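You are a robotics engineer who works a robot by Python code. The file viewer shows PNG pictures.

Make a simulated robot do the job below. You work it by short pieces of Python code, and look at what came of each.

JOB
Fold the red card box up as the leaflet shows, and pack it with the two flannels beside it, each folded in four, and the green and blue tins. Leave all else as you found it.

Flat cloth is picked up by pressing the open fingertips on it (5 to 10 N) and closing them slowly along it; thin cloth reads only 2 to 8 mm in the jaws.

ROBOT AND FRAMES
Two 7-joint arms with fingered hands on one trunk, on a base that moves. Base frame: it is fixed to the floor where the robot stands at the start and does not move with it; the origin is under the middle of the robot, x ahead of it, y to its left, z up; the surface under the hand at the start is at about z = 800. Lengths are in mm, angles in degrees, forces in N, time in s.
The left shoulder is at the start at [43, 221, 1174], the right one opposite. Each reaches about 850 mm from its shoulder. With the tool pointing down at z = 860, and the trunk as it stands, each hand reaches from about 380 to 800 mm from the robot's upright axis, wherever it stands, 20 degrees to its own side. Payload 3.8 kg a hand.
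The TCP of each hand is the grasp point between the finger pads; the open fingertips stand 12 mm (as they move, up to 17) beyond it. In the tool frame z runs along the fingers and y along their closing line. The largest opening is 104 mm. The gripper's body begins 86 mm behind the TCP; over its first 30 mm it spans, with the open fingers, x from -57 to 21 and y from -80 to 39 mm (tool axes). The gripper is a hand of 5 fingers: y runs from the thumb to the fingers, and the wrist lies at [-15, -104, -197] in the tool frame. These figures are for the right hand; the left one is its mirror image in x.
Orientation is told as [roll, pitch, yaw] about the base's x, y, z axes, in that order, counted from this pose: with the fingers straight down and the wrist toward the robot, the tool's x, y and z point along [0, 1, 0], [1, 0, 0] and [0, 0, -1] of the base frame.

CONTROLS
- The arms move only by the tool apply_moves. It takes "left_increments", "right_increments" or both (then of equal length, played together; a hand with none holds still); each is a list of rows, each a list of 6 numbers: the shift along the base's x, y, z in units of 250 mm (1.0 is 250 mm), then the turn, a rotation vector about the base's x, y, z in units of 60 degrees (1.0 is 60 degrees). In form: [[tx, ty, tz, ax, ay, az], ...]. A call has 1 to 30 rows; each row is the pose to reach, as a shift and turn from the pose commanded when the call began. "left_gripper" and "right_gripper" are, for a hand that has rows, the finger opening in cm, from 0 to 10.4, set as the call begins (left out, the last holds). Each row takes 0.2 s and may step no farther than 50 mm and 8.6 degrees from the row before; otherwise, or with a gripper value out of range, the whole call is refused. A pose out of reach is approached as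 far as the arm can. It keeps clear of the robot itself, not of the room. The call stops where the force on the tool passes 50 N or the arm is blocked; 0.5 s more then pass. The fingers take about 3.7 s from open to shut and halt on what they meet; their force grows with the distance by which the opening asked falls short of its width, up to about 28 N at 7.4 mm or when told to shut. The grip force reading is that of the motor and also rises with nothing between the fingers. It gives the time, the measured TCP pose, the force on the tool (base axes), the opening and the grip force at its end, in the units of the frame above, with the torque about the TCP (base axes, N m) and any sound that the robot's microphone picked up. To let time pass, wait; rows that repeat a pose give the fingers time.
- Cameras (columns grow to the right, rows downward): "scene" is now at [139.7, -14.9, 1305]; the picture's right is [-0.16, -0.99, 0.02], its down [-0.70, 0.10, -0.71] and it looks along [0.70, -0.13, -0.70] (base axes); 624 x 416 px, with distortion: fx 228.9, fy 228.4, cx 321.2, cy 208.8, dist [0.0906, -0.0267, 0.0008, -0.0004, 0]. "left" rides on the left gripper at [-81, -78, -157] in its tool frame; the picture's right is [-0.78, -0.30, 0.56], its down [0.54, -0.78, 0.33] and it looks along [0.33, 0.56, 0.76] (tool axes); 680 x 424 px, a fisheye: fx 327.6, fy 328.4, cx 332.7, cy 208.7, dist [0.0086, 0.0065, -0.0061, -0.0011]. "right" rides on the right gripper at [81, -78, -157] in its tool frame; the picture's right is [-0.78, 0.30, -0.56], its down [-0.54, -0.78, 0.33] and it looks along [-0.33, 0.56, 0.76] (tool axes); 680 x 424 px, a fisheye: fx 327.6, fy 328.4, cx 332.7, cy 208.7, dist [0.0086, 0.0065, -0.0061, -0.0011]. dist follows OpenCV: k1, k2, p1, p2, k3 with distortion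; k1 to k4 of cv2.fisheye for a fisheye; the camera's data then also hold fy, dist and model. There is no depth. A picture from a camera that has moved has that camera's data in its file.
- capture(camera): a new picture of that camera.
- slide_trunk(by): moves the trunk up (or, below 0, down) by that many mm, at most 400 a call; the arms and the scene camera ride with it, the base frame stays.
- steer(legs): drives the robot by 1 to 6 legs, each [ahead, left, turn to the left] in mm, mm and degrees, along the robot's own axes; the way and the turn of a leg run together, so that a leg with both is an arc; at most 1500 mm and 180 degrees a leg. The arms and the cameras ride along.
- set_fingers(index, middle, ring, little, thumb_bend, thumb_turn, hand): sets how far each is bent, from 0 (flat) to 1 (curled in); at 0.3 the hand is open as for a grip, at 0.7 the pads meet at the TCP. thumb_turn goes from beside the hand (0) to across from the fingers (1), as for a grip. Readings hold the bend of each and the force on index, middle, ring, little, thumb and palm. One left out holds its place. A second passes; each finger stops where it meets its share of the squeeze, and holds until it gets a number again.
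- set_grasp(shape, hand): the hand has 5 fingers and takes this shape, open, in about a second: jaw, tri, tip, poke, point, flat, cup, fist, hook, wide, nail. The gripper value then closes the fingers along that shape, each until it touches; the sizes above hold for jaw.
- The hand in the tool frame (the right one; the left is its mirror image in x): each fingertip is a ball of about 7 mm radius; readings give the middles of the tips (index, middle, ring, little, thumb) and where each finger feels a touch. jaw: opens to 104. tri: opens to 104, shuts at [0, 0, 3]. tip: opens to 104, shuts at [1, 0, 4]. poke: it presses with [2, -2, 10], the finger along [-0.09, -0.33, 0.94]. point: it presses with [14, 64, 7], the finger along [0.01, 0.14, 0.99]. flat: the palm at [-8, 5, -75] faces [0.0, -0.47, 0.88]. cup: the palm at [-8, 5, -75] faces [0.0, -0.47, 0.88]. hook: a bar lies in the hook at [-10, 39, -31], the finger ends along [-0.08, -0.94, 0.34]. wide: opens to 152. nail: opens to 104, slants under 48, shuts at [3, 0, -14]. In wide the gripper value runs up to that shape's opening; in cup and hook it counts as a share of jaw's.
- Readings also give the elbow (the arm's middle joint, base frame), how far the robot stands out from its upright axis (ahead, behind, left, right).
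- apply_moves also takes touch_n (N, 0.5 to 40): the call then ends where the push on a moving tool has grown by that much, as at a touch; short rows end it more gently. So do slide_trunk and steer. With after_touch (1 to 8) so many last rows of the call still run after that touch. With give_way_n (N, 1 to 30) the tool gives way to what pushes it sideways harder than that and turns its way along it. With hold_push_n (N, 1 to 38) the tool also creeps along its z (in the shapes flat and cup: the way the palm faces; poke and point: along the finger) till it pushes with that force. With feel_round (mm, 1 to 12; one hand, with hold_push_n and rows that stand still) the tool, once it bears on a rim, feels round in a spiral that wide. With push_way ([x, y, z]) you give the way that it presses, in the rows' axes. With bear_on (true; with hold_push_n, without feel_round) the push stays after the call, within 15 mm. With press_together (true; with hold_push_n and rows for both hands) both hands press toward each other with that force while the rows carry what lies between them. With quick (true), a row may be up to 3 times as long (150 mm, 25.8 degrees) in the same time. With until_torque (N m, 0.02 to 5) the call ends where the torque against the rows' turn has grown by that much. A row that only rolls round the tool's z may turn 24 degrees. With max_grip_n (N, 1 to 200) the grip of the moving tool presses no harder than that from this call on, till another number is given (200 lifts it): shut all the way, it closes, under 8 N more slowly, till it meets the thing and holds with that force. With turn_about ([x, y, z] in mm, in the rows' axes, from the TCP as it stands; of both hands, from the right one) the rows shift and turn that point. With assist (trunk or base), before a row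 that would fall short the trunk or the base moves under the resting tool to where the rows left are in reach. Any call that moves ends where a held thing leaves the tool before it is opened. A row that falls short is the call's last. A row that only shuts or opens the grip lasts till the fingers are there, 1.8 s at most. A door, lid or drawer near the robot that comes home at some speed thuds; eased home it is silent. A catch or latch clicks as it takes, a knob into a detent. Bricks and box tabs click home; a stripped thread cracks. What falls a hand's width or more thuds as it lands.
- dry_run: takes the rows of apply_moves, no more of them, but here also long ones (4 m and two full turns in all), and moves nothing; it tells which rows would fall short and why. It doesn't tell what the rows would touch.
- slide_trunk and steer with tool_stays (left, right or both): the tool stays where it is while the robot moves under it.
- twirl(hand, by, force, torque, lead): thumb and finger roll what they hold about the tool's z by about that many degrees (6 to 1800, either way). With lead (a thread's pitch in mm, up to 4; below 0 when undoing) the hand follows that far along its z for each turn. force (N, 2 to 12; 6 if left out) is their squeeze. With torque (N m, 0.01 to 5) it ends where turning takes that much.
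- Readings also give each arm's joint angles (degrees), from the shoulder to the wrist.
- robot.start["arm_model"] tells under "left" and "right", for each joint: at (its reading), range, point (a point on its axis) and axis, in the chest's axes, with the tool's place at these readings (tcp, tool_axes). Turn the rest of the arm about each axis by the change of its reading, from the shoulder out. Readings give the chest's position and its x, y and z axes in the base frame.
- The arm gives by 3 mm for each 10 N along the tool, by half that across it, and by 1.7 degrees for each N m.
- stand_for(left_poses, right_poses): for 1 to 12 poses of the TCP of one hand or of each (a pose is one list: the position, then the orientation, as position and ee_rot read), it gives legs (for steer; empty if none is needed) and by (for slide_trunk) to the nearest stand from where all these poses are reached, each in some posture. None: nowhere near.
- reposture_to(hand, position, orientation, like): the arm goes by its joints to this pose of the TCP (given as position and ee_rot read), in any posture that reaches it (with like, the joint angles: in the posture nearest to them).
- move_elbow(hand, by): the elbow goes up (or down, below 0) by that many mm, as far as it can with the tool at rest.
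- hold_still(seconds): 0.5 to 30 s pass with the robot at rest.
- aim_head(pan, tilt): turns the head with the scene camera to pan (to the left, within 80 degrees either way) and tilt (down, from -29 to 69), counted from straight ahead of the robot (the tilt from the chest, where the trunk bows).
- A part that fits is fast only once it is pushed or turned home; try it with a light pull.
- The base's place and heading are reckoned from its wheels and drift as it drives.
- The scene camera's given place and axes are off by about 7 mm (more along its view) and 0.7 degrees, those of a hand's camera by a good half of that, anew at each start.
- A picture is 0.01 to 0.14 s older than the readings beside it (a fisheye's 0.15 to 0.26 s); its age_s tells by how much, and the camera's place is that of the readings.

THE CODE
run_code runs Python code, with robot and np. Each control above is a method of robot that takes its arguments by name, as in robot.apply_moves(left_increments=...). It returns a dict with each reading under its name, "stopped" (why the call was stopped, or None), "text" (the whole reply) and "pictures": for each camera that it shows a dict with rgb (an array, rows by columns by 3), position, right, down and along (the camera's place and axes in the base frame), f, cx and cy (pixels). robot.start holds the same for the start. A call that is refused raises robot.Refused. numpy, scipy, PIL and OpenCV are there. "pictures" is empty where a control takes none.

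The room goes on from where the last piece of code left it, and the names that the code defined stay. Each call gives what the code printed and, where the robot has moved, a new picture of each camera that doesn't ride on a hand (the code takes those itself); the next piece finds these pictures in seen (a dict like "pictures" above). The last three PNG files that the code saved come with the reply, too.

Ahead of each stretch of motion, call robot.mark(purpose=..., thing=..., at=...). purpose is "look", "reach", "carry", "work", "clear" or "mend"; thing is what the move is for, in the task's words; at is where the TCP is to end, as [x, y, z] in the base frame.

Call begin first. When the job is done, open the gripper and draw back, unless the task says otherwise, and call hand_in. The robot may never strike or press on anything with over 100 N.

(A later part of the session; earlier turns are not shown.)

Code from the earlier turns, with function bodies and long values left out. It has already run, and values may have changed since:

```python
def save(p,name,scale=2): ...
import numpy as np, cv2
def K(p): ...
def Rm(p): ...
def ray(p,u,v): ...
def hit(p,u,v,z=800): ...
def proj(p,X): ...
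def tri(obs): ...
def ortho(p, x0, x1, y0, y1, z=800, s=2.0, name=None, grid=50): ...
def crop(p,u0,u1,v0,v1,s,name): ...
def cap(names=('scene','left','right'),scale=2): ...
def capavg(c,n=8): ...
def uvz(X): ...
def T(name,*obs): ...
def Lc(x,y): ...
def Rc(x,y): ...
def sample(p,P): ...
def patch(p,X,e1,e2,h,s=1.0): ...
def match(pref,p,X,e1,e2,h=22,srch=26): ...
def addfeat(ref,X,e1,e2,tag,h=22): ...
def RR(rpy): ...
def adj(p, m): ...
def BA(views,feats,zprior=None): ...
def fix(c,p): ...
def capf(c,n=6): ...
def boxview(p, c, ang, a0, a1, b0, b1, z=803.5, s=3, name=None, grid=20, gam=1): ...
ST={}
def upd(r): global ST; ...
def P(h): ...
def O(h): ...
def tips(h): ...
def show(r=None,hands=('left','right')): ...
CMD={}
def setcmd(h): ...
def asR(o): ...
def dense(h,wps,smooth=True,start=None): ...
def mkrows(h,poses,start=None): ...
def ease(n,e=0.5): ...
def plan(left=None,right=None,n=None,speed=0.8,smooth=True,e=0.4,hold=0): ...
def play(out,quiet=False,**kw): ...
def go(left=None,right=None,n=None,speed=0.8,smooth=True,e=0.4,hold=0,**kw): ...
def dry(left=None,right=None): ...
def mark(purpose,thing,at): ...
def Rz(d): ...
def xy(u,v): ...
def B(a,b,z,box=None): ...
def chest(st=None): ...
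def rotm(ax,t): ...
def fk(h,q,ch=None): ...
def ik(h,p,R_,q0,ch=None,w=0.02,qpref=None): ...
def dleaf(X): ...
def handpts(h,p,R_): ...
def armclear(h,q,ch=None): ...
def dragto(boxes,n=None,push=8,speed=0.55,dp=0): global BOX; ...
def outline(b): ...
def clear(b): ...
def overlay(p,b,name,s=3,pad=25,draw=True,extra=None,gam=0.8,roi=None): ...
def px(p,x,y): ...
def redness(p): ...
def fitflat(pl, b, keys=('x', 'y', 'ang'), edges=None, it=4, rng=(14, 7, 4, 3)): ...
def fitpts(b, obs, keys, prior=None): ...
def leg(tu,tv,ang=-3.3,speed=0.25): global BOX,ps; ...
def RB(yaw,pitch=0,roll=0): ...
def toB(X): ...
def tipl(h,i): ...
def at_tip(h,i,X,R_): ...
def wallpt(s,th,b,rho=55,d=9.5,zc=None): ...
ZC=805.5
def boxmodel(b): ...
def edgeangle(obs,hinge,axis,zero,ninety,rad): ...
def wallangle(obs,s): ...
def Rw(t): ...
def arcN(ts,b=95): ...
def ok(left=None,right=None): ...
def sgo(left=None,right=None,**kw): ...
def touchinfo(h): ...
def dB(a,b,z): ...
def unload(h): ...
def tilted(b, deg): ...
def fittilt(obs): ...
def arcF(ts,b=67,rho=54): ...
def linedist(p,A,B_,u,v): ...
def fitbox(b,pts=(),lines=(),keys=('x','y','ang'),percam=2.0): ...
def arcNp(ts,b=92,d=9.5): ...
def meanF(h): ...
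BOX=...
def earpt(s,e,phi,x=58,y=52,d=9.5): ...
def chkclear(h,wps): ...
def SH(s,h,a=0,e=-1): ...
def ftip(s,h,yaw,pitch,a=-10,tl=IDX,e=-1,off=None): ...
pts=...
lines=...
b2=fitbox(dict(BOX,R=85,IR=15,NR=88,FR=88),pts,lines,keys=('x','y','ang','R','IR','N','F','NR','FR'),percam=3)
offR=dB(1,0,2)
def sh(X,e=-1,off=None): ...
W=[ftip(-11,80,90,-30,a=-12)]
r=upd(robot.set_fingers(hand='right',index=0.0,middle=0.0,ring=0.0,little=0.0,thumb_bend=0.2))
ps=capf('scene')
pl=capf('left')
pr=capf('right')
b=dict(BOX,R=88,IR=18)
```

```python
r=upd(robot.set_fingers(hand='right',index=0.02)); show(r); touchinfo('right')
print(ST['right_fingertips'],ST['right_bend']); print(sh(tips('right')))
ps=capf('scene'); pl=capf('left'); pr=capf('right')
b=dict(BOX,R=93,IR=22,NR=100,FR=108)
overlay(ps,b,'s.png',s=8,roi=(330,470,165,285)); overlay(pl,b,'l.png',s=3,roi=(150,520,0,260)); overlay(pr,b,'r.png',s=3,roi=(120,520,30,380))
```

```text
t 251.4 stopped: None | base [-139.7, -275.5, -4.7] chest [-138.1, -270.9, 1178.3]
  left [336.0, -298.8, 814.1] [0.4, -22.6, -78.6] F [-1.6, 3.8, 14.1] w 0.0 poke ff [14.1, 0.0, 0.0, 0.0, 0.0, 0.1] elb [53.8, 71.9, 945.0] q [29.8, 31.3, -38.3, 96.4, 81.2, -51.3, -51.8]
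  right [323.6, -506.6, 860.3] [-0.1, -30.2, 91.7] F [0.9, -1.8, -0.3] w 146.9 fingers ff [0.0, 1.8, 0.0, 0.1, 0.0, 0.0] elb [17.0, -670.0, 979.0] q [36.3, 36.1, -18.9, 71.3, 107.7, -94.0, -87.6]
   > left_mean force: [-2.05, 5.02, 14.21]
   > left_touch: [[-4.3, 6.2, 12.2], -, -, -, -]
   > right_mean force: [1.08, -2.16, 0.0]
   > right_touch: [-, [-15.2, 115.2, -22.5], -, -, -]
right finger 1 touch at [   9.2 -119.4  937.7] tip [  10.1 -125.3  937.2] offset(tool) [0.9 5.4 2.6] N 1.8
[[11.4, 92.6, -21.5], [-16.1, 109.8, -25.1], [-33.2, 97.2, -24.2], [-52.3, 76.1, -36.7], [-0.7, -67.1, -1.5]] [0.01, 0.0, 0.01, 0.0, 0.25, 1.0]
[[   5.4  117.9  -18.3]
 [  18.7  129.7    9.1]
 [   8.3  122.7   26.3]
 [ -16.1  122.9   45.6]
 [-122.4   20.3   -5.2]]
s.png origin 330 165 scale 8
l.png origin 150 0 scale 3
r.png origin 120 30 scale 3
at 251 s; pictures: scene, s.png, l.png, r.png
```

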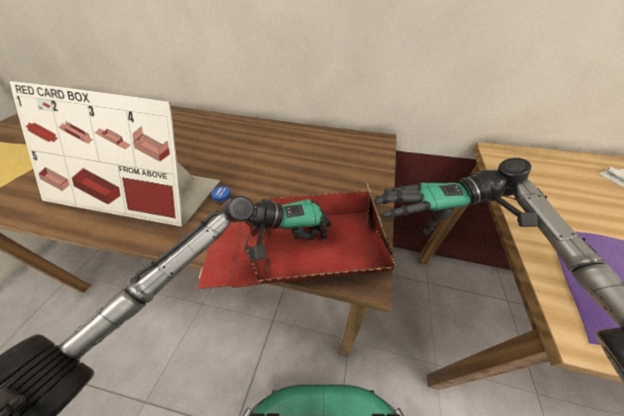

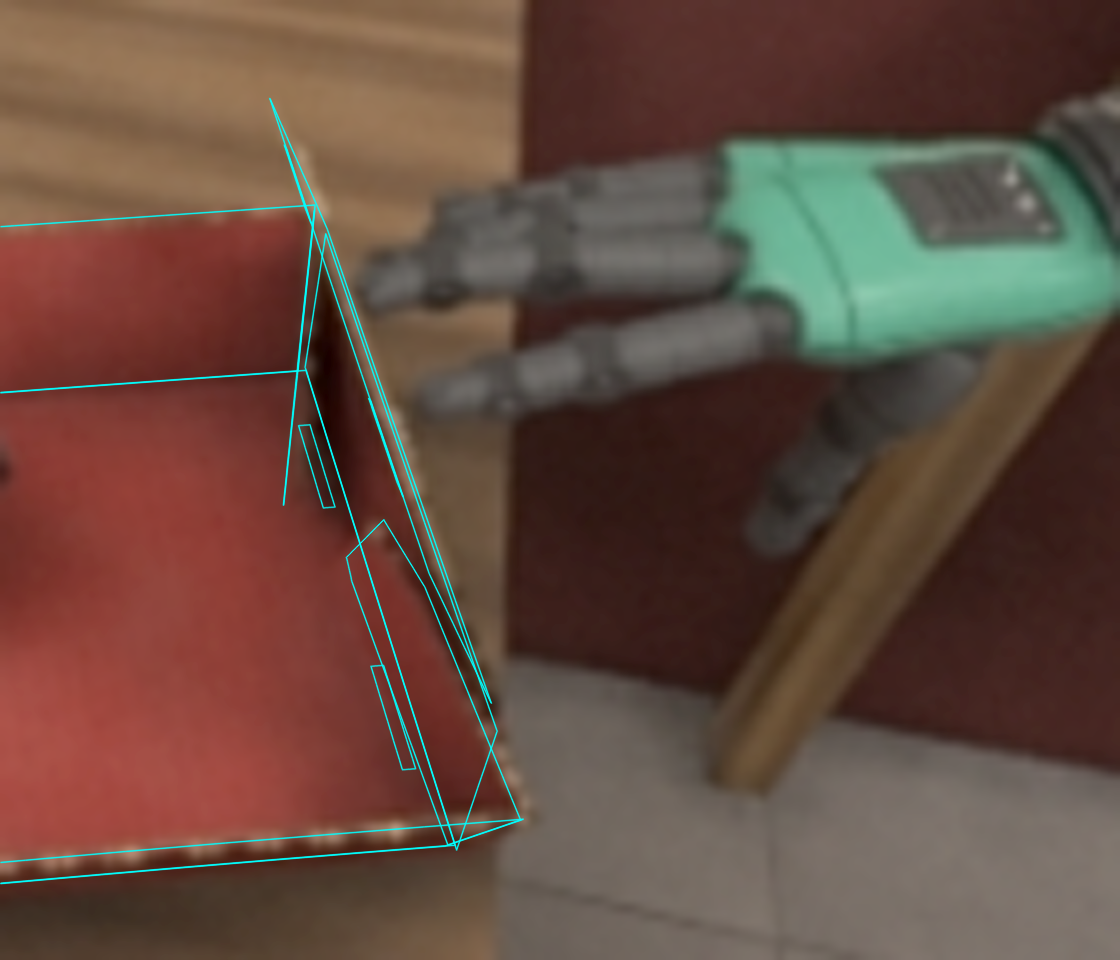

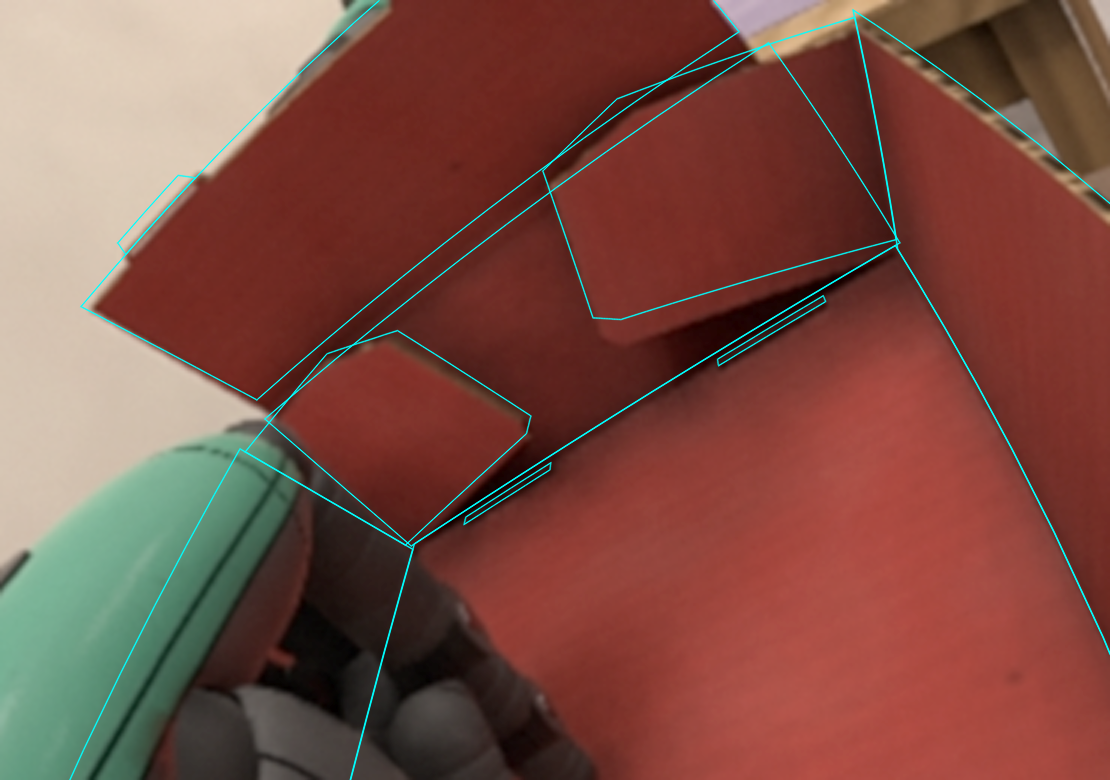

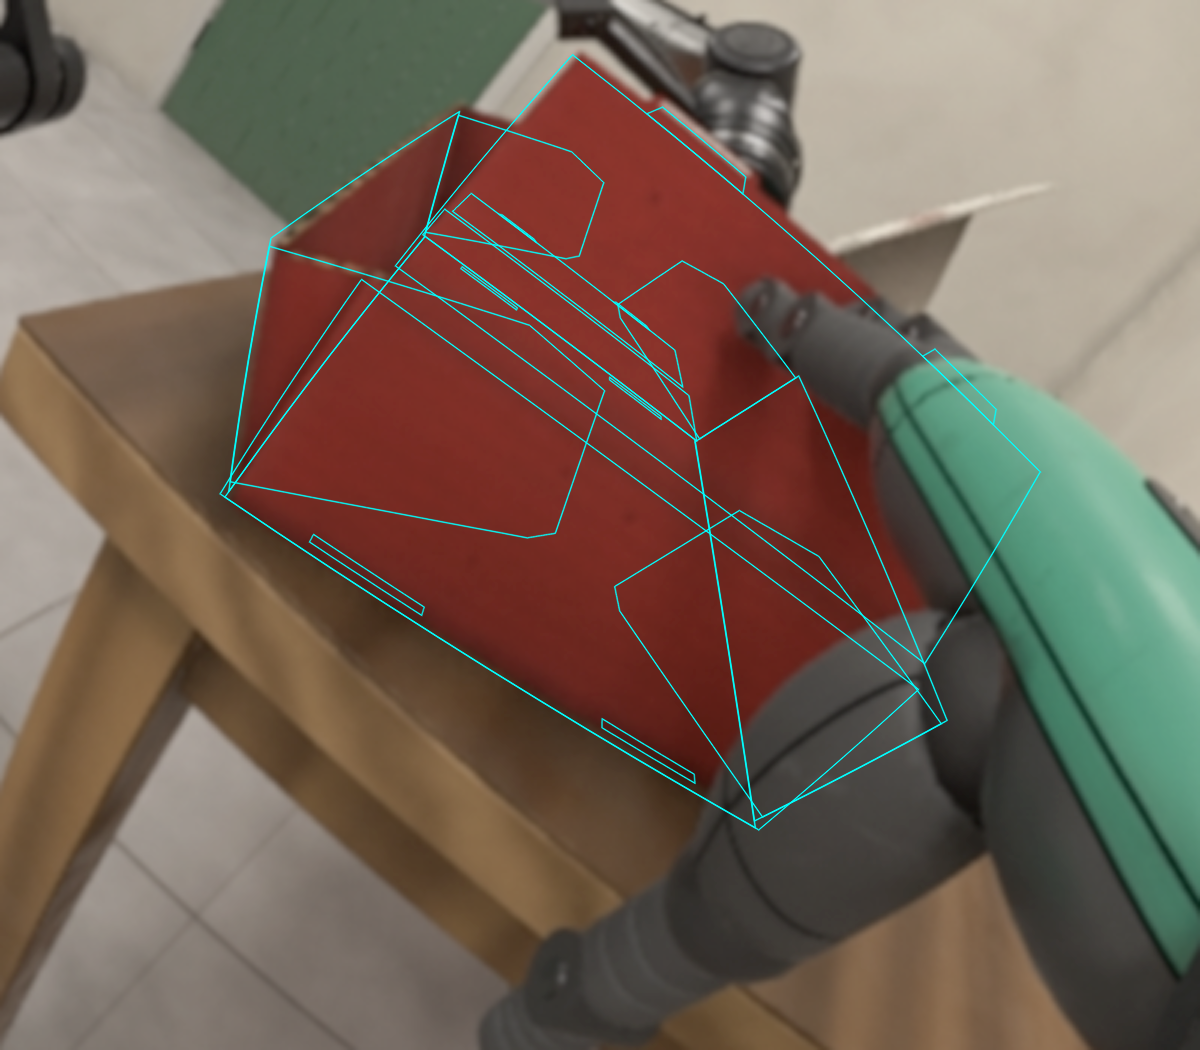

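```python
def dsh(ds,dh,e=-1): return dB(0,-e*ds,dh)
def rep(e=-1,h='right'):
    show(hands=(h,)); touchinfo(h); print('tips s,h,a',sh(tips(h),e).tolist())
p0,R0=CMD['right']
W=[(p0+dsh(12,3),R0),(p0+dsh(26,7),R0)]
mark('work','right inner wall of the red card box',W[-1][0])
r=go(right=W,n=5,hold=1,quiet=True); rep()
ps=capf('scene'); pl=capf('left'); pr=capf('right')
b=dict(BOX,R=95,IR=35,NR=105,FR=112)
overlay(ps,b,'s.png',s=8,roi=(330,470,165,285)); overlay(pl,b,'l.png',s=3,roi=(150,520,0,260)); overlay(pr,b,'r.png',s=3,roi=(120,520,30,380))
```

```text
t 253.1 stopped: None | base [-139.6, -275.4, -4.7] chest [-137.7, -271.7, 1177.9]
  right [323.9, -481.0, 869.0] [0.1, -30.7, 91.3] F [2.4, -0.7, 2.1] w 147.8 fingers ff [0.0, 3.0, 0.1, 0.0, 0.0, 0.0] elb [15.0, -669.0, 976.0] q [35.7, 35.9, -20.4, 75.7, 108.5, -90.7, -84.1]
   > left_touch: [[-4.4, 4.0, 11.0], -, -, -, -]
   > right_touch: [-, [-2.9, 105.4, -15.3], -, -, -]
   > right joints allow a turn about the tool's z of: [230.0, -100.0]
right finger 1 touch at [ -88.  -215.   926.4] tip [ -86.3 -216.1  931. ] offset(tool) [ 1.4 -0.8  4.8] N 3.0
tips s,h,a [[-82.3, 111.4, -75.6], [-72.1, 123.5, -87.3], [-47.3, 137.9, -78.7], [-29.1, 150.0, -54.1], [-19.8, 34.7, 53.3]]
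s.png origin 330 165 scale 8
l.png origin 150 0 scale 3
r.png origin 120 30 scale 3
at 253 s; pictures: scene, s.png, l.png, r.png
```

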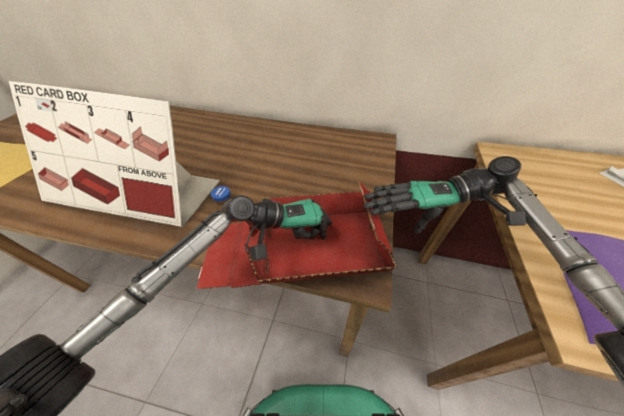

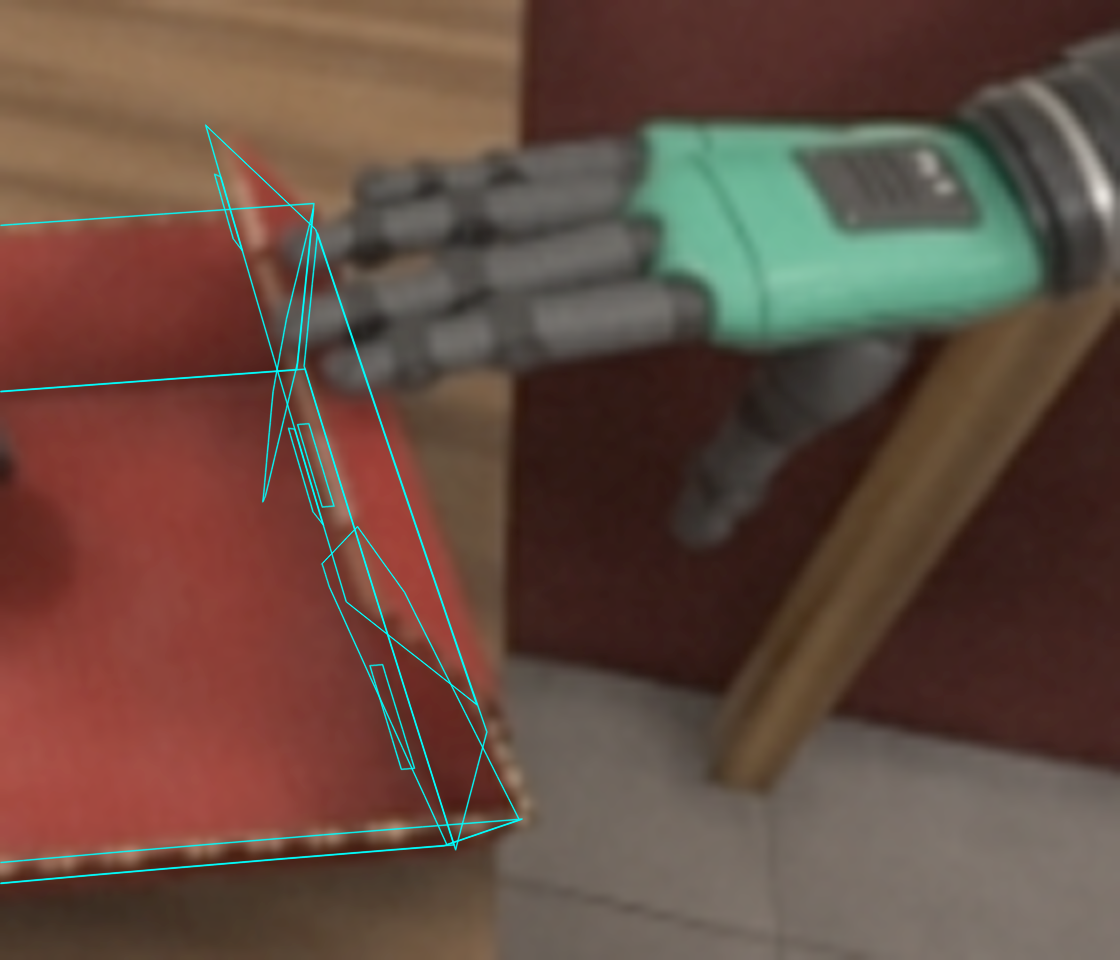

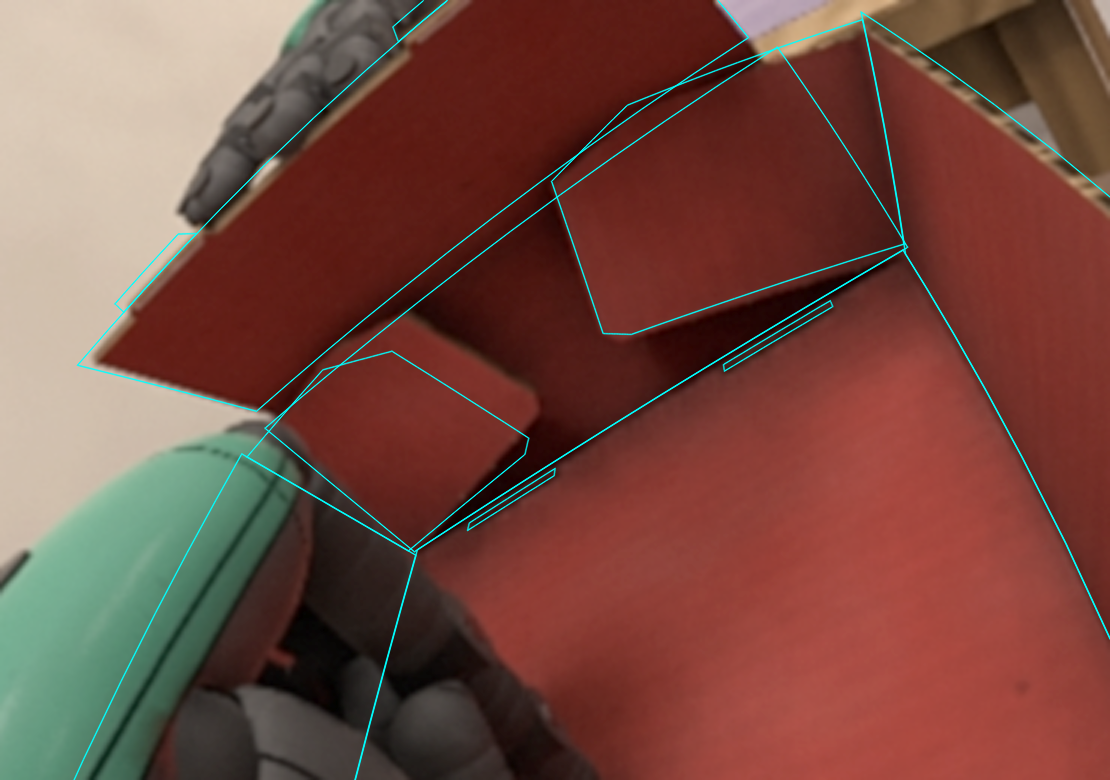

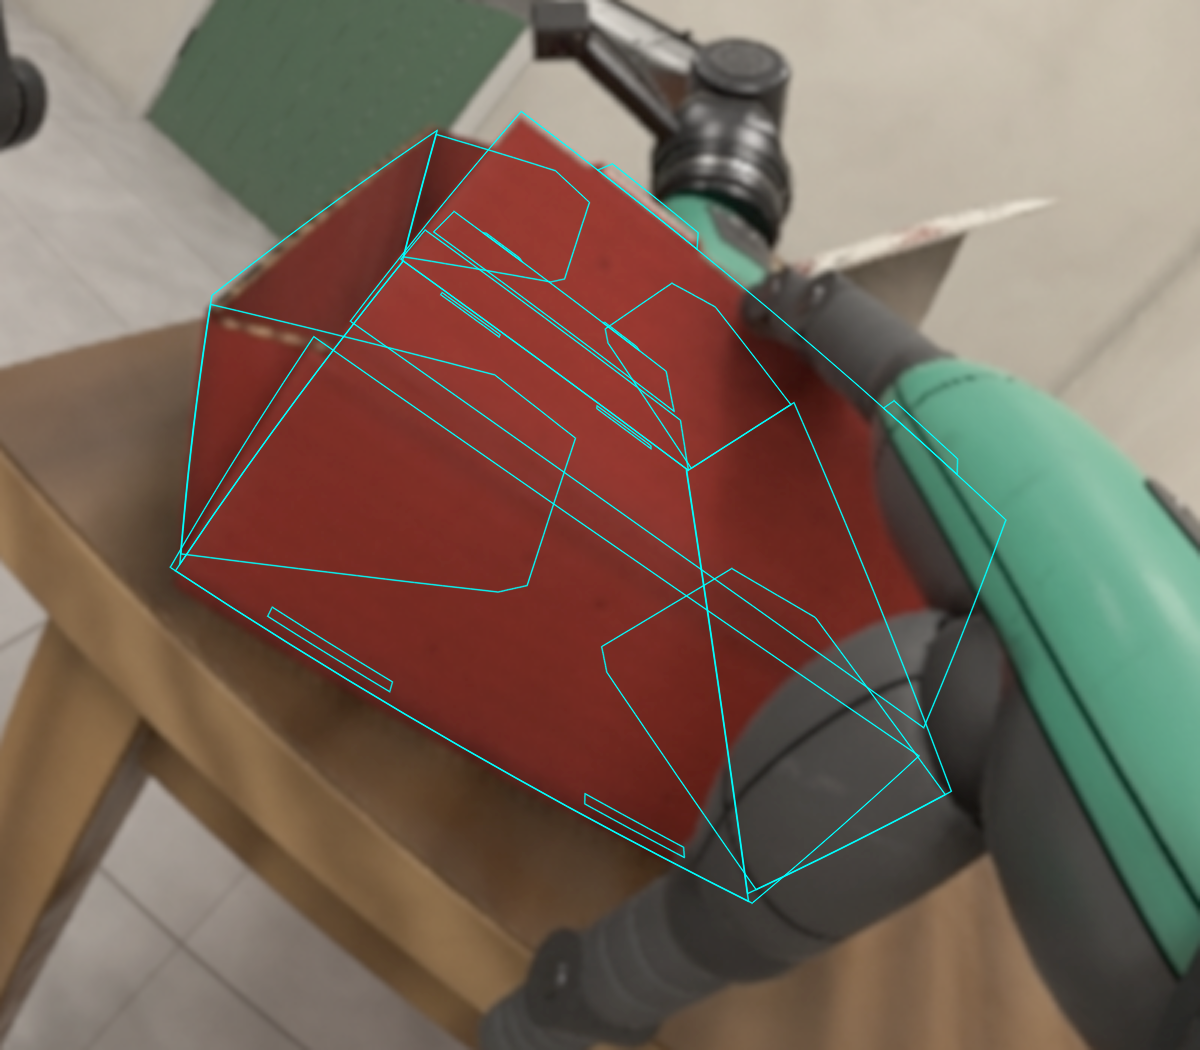

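```python
R0=np.array([[0,1,0],[1,0,0],[0,0,-1.]])
print(np.round(O('right')-CMD['right'][1],3))
rep(); print(ST['right_fingertips'],ST['right_bend'],ST['right_moment'])
pts=[(('IR',1),px(pl,95,360)),(('IR',2),px(pr,522,118)),(('N',2),px(pr,215,305)),(('N',2),px(pl,862,35)),(('N',2),px(ps,527,808)),(('R',2),px(pl,765,62)),(('R',3),px(pr,172,582)),(('FR',3),px(pl,405,310)),(('FR',4),px(pl,538,395)),(('NR',5),px(pl,625,340)),(('IR',1),px(ps,222,130))]
lines=[(('IR',1,2),px(ps,330,480)),(('R',1,2),px(ps,440,560)),(('R',1,2),px(pr,480,470))]
b2=fitbox(dict(BOX,R=91,IR=42,NR=100,FR=100),pts,lines,keys=('R','IR','N','F','NR','FR'),percam=4)
print(sh(boxmodel(b2)['IR']+offR))
```

```text
[[ 0.   -0.   -0.  ]
 [-0.   -0.01  0.01]
 [ 0.    0.01  0.01]]
t 253.1 stopped: None | base [-139.6, -275.4, -4.7] chest [-137.7, -271.7, 1177.9]
  right [323.9, -481.0, 869.0] [0.1, -30.7, 91.3] F [2.4, -0.7, 2.1] w 147.8 fingers ff [0.0, 3.0, 0.1, 0.0, 0.0, 0.0] elb [15.0, -669.0, 976.0] q [35.7, 35.9, -20.4, 75.7, 108.5, -90.7, -84.1]
   > left_touch: [[-4.4, 4.0, 11.0], -, -, -, -]
   > right_touch: [-, [-2.9, 105.4, -15.3], -, -, -]
   > right joints allow a turn about the tool's z of: [230.0, -100.0]
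right finger 1 touch at [ -1.6 -99.3 936. ] tip [  -0.1 -101.1  940.5] offset(tool) [ 1.4 -0.8  4.8] N 3.0
tips s,h,a [[31.6, 127.7, -16.3], [42.9, 133.0, -1.1], [33.8, 132.6, 27.4], [8.7, 133.4, 48.6], [-96.6, 28.5, -4.7]]
[[10.9, 93.8, -21.3], [-4.3, 106.2, -20.1], [-32.8, 98.1, -24.5], [-54.0, 76.9, -38.0], [-0.7, -67.1, -1.5]] [0.02, 0.0, 0.0, 0.0, 0.25, 1.0] [0.42, 0.17, -0.03]
{'R': 90.6, 'IR': 38.3, 'N': 68.6, 'F': 72.7, 'NR': 101.7, 'FR': 97.8} off {'left': [3.7, -3.0, -4.4], 'right': [2.1, -1.6, -0.9], 'scene': [1.6, 0.1, -1.7]} res [-0.3  1.   1.1  0.2 -0.9  0.2 -1.6 -1.3 -1.1  1.2  1.6 -0.1  0.3 -1.4  0.7  1.4 -0.4 -1.1  0.2 -0.1  0.3 -1.1 -0.5 -0.4 -0.8]
[[  3.1  74.6  89. ]
 [ 44.5 125.9  87. ]
 [ 44.5 125.9 -87. ]
 [  3.1  74.6 -89. ]]
at 253 s; pictures: none, as the robot has not moved
```

```python
pc,Rc=CMD['right']
W=[(pc+dsh(6,-16),Rc),(pc+dsh(14,-34),Rc)]
mark('work','right inner wall of the red card box',W[-1][0])
r=go(right=W,n=7,hold=1,quiet=True); rep()
ps=capf('scene'); pl=capf('left'); pr=capf('right')
b=dict(BOX,R=88,IR=75,NR=102,FR=100,N=70,F=73)
overlay(ps,b,'s.png',s=8,roi=(330,470,165,285)); overlay(pl,b,'l.png',s=3,roi=(150,520,0,260)); overlay(pr,b,'r.png',s=3,roi=(120,520,30,380))
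```

```text
t 255.4 stopped: None | base [-139.6, -275.5, -4.7] chest [-137.7, -272.4, 1177.9]
  right [323.7, -467.7, 835.7] [-0.2, -31.0, 91.6] F [1.8, -3.1, 2.8] w 148.9 fingers ff [0.0, 4.4, 0.0, 0.0, 0.0, 0.0] elb [14.9, -657.1, 966.1] q [34.6, 33.3, -21.8, 72.6, 106.6, -89.1, -88.2]
   > left_touch: [[-4.6, 3.3, 11.6], -, -, -, -]
   > right_touch: [-, [-10.8, 105.2, -13.7], -, -, -]
   > right joints allow a turn about the tool's z of: [230.0, -100.0]
right finger 1 touch at [  5.9 -85.7 901.7] tip [  5.7 -87.9 906.4] offset(tool) [-0.2 -0.5  5.2] N 4.4
tips s,h,a [[44.3, 96.8, -17.6], [56.1, 98.9, 4.7], [46.8, 99.8, 27.0], [23.0, 100.4, 47.9], [-83.1, -5.1, -4.3]]
s.png origin 330 165 scale 8
l.png origin 150 0 scale 3
r.png origin 120 30 scale 3
at 255 s; pictures: scene, s.png, l.png, r.png
```

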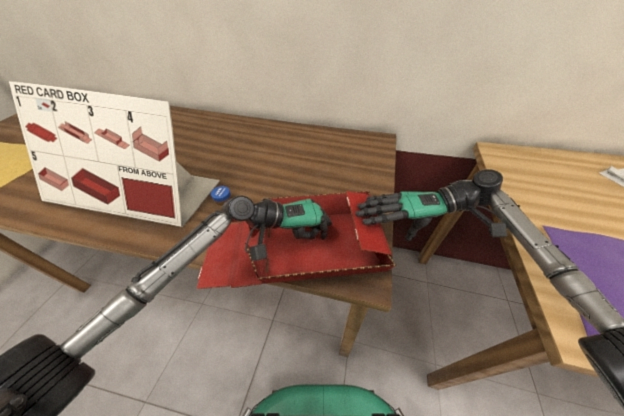

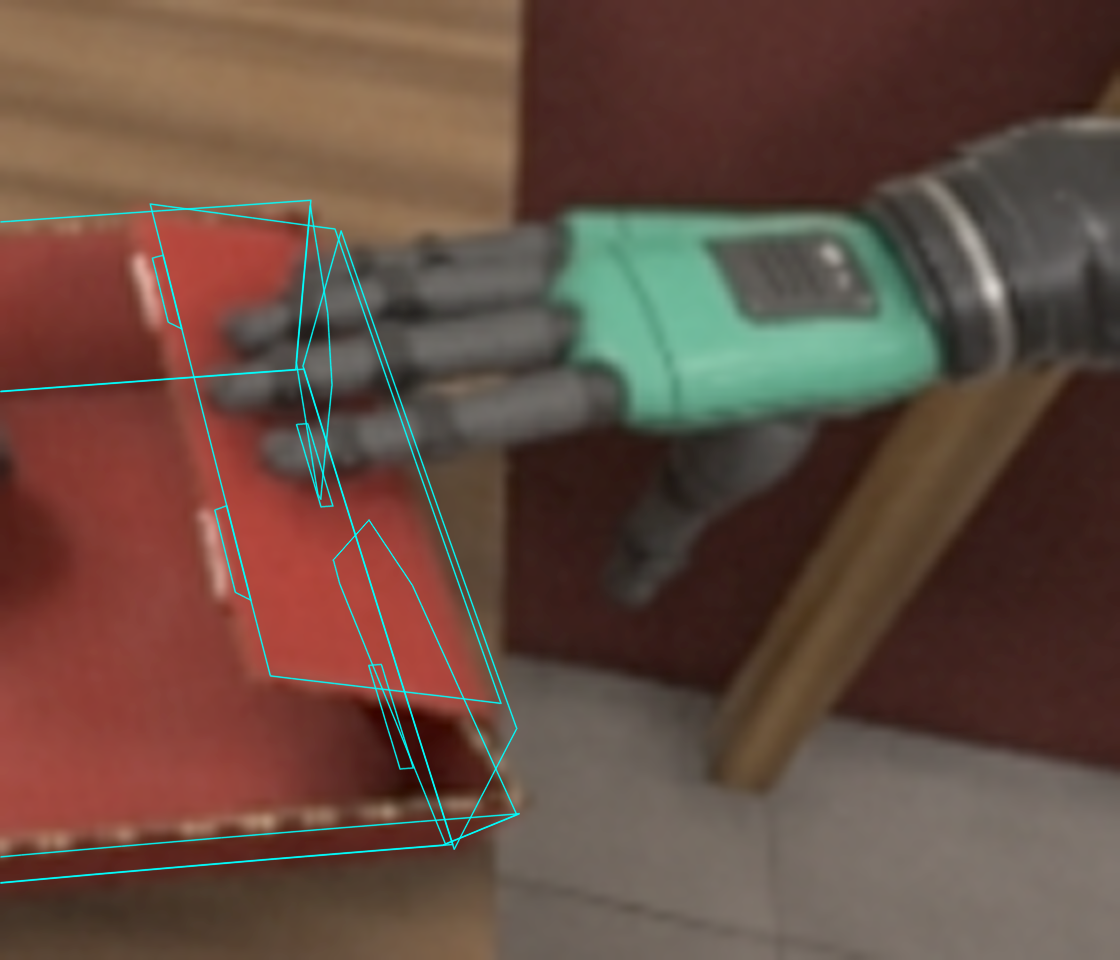

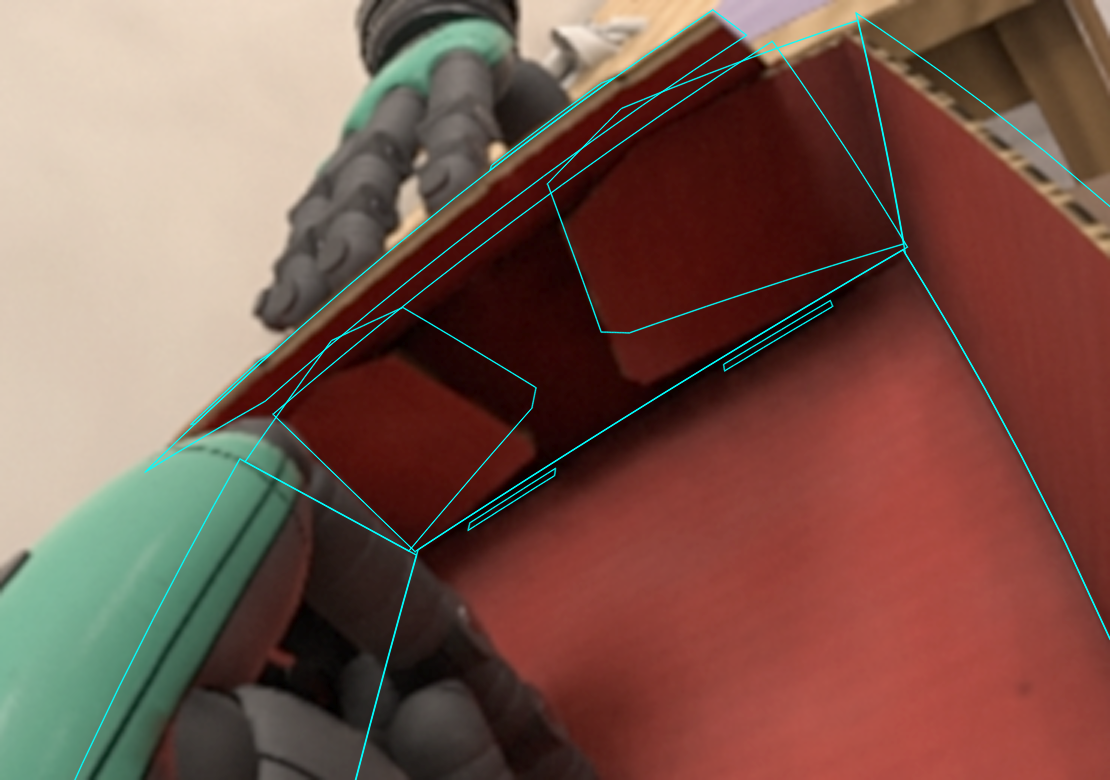

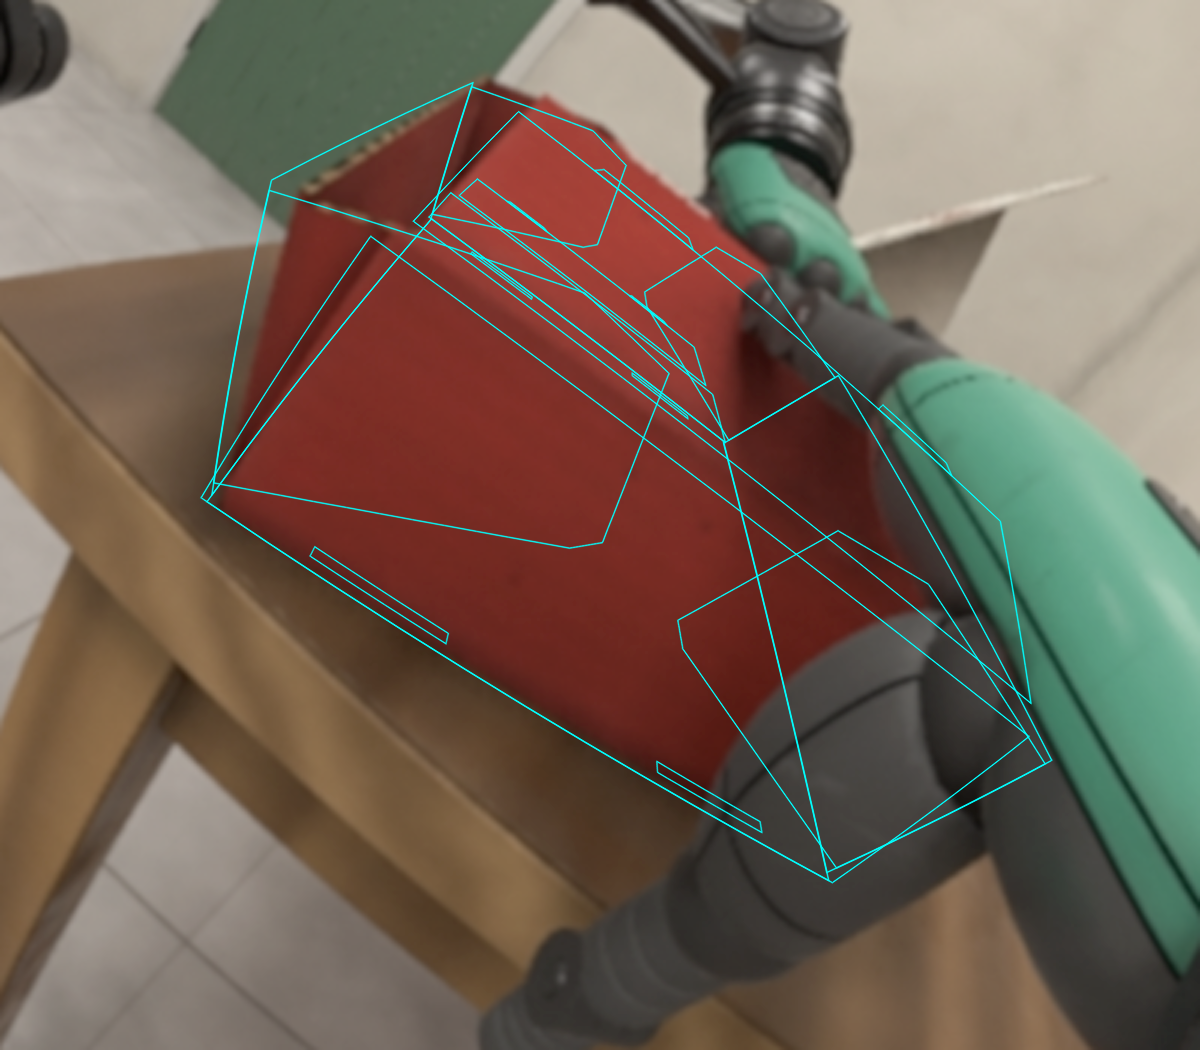

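```python
r=upd(robot.set_grasp(shape='wide',hand='right')); rep(); print(ST['right_fingertips'],ST['right_bend'])
ps=capf('scene'); pl=capf('left'); pr=capf('right')
b=dict(BOX,R=88,IR=95,NR=98,FR=98,N=78,F=78)
overlay(ps,b,'s.png',s=8,roi=(330,470,165,285)); overlay(pl,b,'l.png',s=3,roi=(150,520,0,260)); overlay(pr,b,'r.png',s=3,roi=(120,520,30,380))
```

```text
t 256.3 stopped: None | base [-139.7, -275.3, -4.7] chest [-138.1, -271.3, 1177.9]
  right [323.1, -465.4, 836.5] [-0.5, -30.9, 91.9] F [0.5, 1.6, 6.2] w 151.9 wide ff [3.0, 2.7, 1.0, 0.0, 0.1, 0.1] elb [14.9, -657.1, 966.1] q [34.5, 33.3, -21.8, 73.0, 106.5, -88.9, -88.2]
   > left_touch: [[-4.7, 4.1, 10.8], -, -, -, -]
   > right_touch: [[6.4, 85.4, -12.5], [-10.7, 89.2, -11.4], [-28.0, 84.2, -12.7], -, -]
right finger 0 touch at [-12.1 -99.7 891. ] tip [ -12.8 -101.6  896.2] offset(tool) [-0.6 -1.   5.4] N 3.0
right finger 1 touch at [  4.9 -95.8 892.2] tip [  5.7 -96.5 897.3] offset(tool) [ 0.8 -2.   4.8] N 2.7
right finger 2 touch at [  22.3 -100.6  890.8] tip [  22.9 -101.4  896.7] offset(tool) [ 0.7 -2.3  5.4] N 1.0
tips s,h,a [[42.4, 88.7, -13.8], [47.5, 89.8, 4.7], [42.6, 89.2, 21.9], [25.2, 98.7, 37.7], [-100.8, -0.5, -5.5]]
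[[7.0, 86.4, -17.9], [-11.5, 91.2, -16.2], [-28.7, 86.5, -18.1], [-44.4, 76.3, -35.2], [0.3, -82.3, -14.9]] [0.1, 0.11, 0.11, 0.0, 0.0, 1.0]
s.png origin 330 165 scale 8
l.png origin 150 0 scale 3
r.png origin 120 30 scale 3
at 257 s; pictures: scene, s.png, l.png, r.png
```

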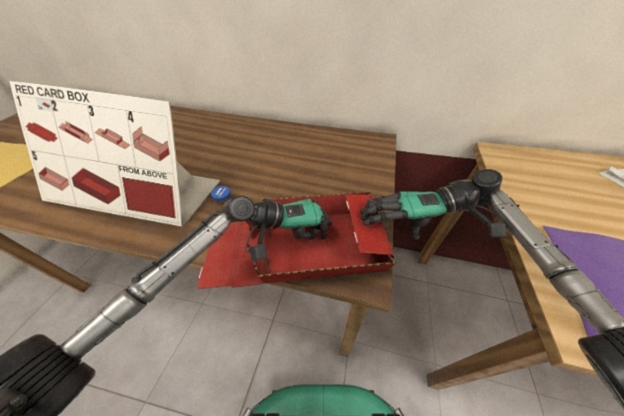

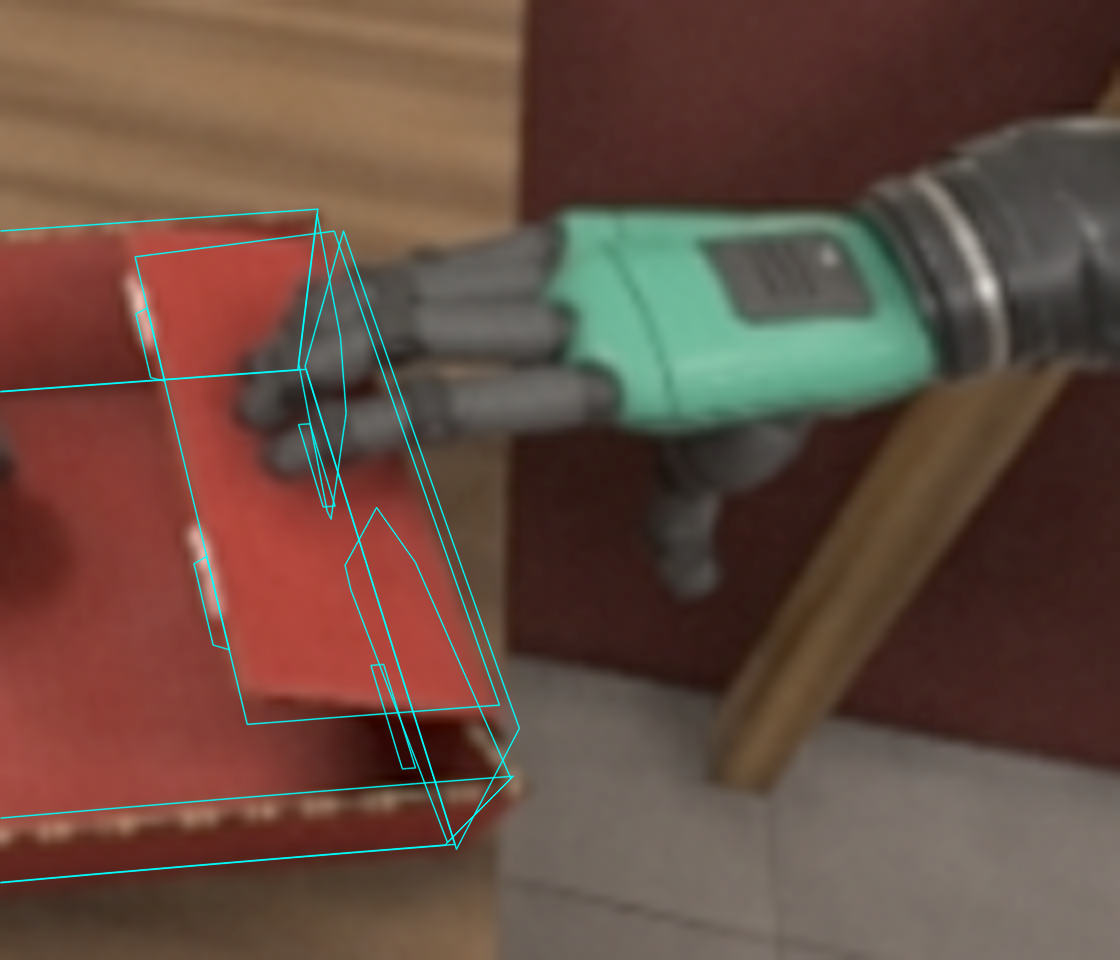

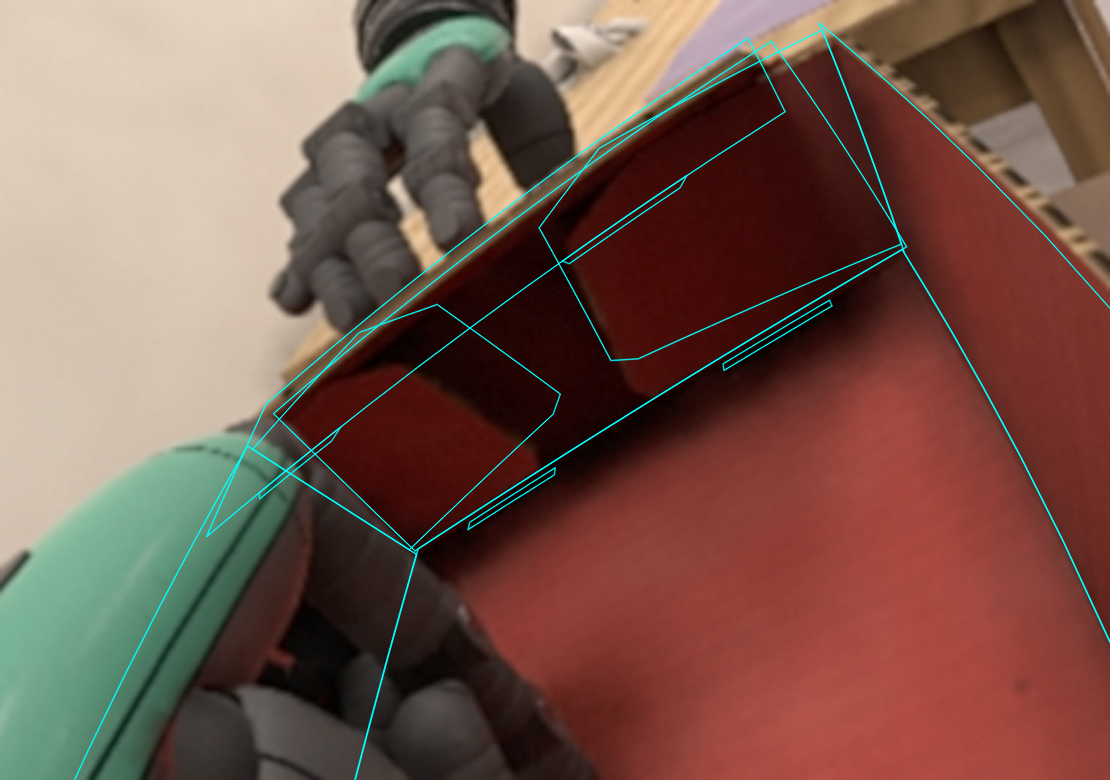

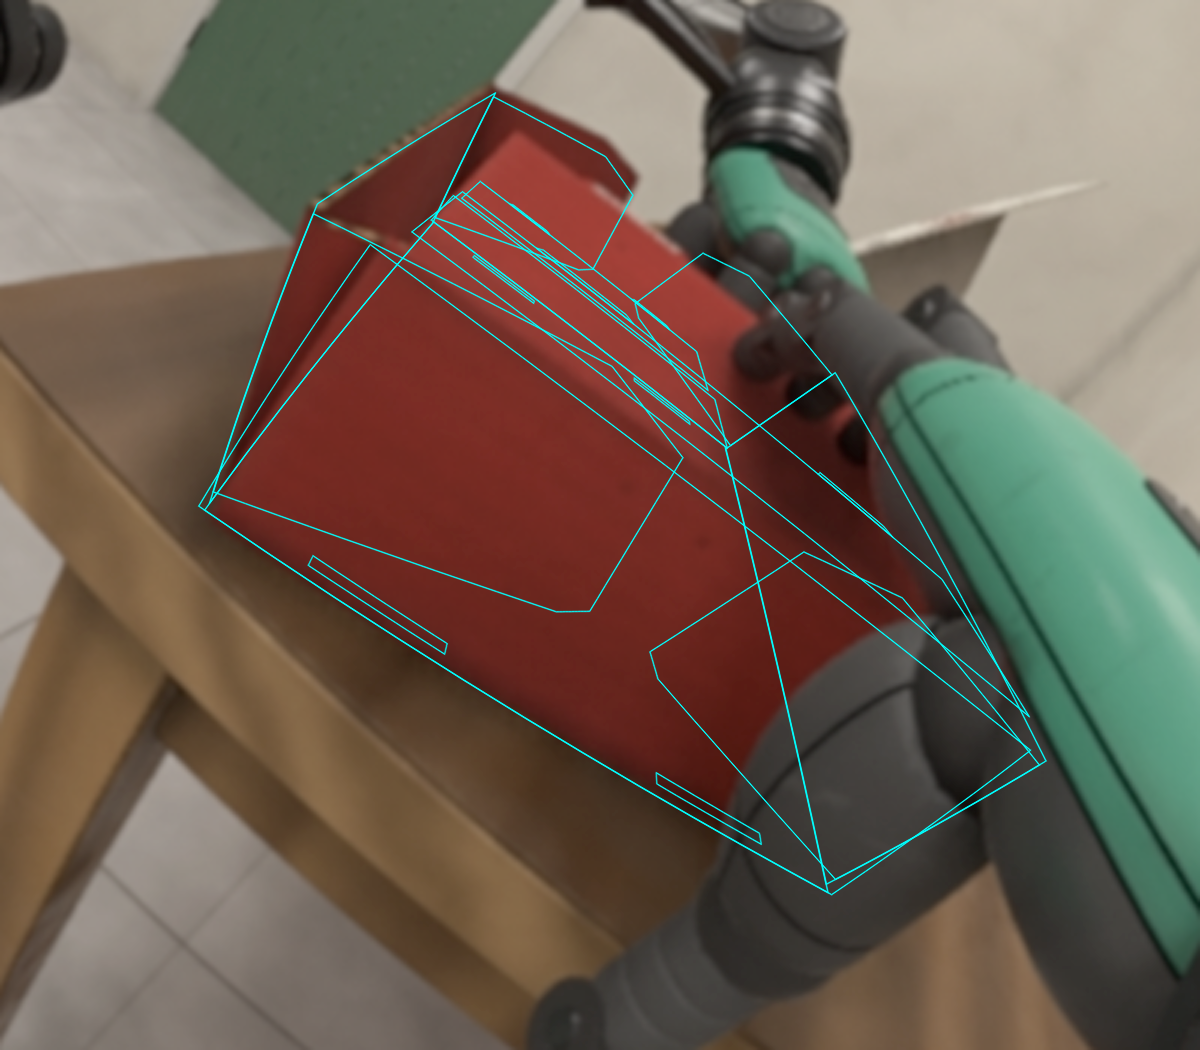

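```python
def fing(w):
    return np.array([-11,np.interp(w,[0,52,104,128,152],[7,33,59,74,89]),np.interp(w,[0,26,52,78,104,128,152],[4,7.5,9,7.5,3.5,-5,-17])])
def wtip(s,h,pitch,w,e=-1,off=None,a=5):
    R_=RB(-e*90,pitch); t=fing(w)*[-e,1,1]; return (SH(s,h,a,e)+(offR if off is None else off)-R_@t,R_)
W=[wtip(51,82,-28,128),wtip(54,69,-24,104)]
print([toB(w[0]) for w in W], toB(CMD['right'][0]))
mark('work','right inner wall of the red card box',W[-1][0])
r=go(right=W,n=8,hold=1,right_gripper=10.4,quiet=True); rep(); print(ST['right_fingertips'],ST['right_bend'])
ps=capf('scene'); pl=capf('left'); pr=capf('right')
b=dict(BOX,R=90,IR=100,NR=100,FR=100,N=85,F=85)
overlay(ps,b,'s.png',s=8,roi=(330,470,165,285)); overlay(pl,b,'l.png',s=3,roi=(150,520,0,260)); overlay(pr,b,'r.png',s=3,roi=(120,520,30,380))
```

```text
[array([[  -5. , -156. ,  850.3]]), array([[  -5. , -145.3,  855.7]])] [[  -5.  -167.6  833.6]]
t 259.0 stopped: None | base [-139.7, -275.4, -4.7] chest [-137.7, -272.0, 1178.1]
  right [323.1, -445.4, 858.2] [-0.6, -24.8, 91.9] F [0.4, -3.2, 6.1] w 105.7 wide ff [0.9, 5.5, 0.0, 0.1, 0.1, 0.0] elb [17.0, -661.0, 969.9] q [35.5, 34.4, -23.9, 81.9, 101.7, -86.1, -79.3]
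   > left_touch: [[-5.0, 2.8, 11.0], -, -, -, -]
   > right_touch: [[5.9, 59.0, 6.7], [-11.2, 63.0, 9.2], -, -, -]
   > right joints allow a turn about the tool's z of: [160.0, -110.0]
right finger 0 touch at [-10.9 -90.2 876.8] tip [-11.4 -89.7 882.7] offset(tool) [-0.4 -2.9  5.1] N 0.9
right finger 1 touch at [  6.2 -85.4 876.4] tip [  6.3 -88.9 881.6] offset(tool) [0.1 1.  6.2] N 5.5
tips s,h,a [[54.3, 75.2, -12.4], [55.1, 74.1, 5.3], [52.1, 76.2, 20.9], [41.8, 91.2, 36.4], [-55.0, 24.3, -5.2]]
[[6.3, 61.9, 1.6], [-11.3, 62.0, 3.0], [-26.9, 60.0, -0.1], [-42.5, 56.8, -17.9], [0.3, -58.7, 2.0]] [0.28, 0.28, 0.3, 0.32, 0.33, 0.97]
s.png origin 330 165 scale 8
l.png origin 150 0 scale 3
r.png origin 120 30 scale 3
at 259 s; pictures: scene, s.png, l.png, r.png
```

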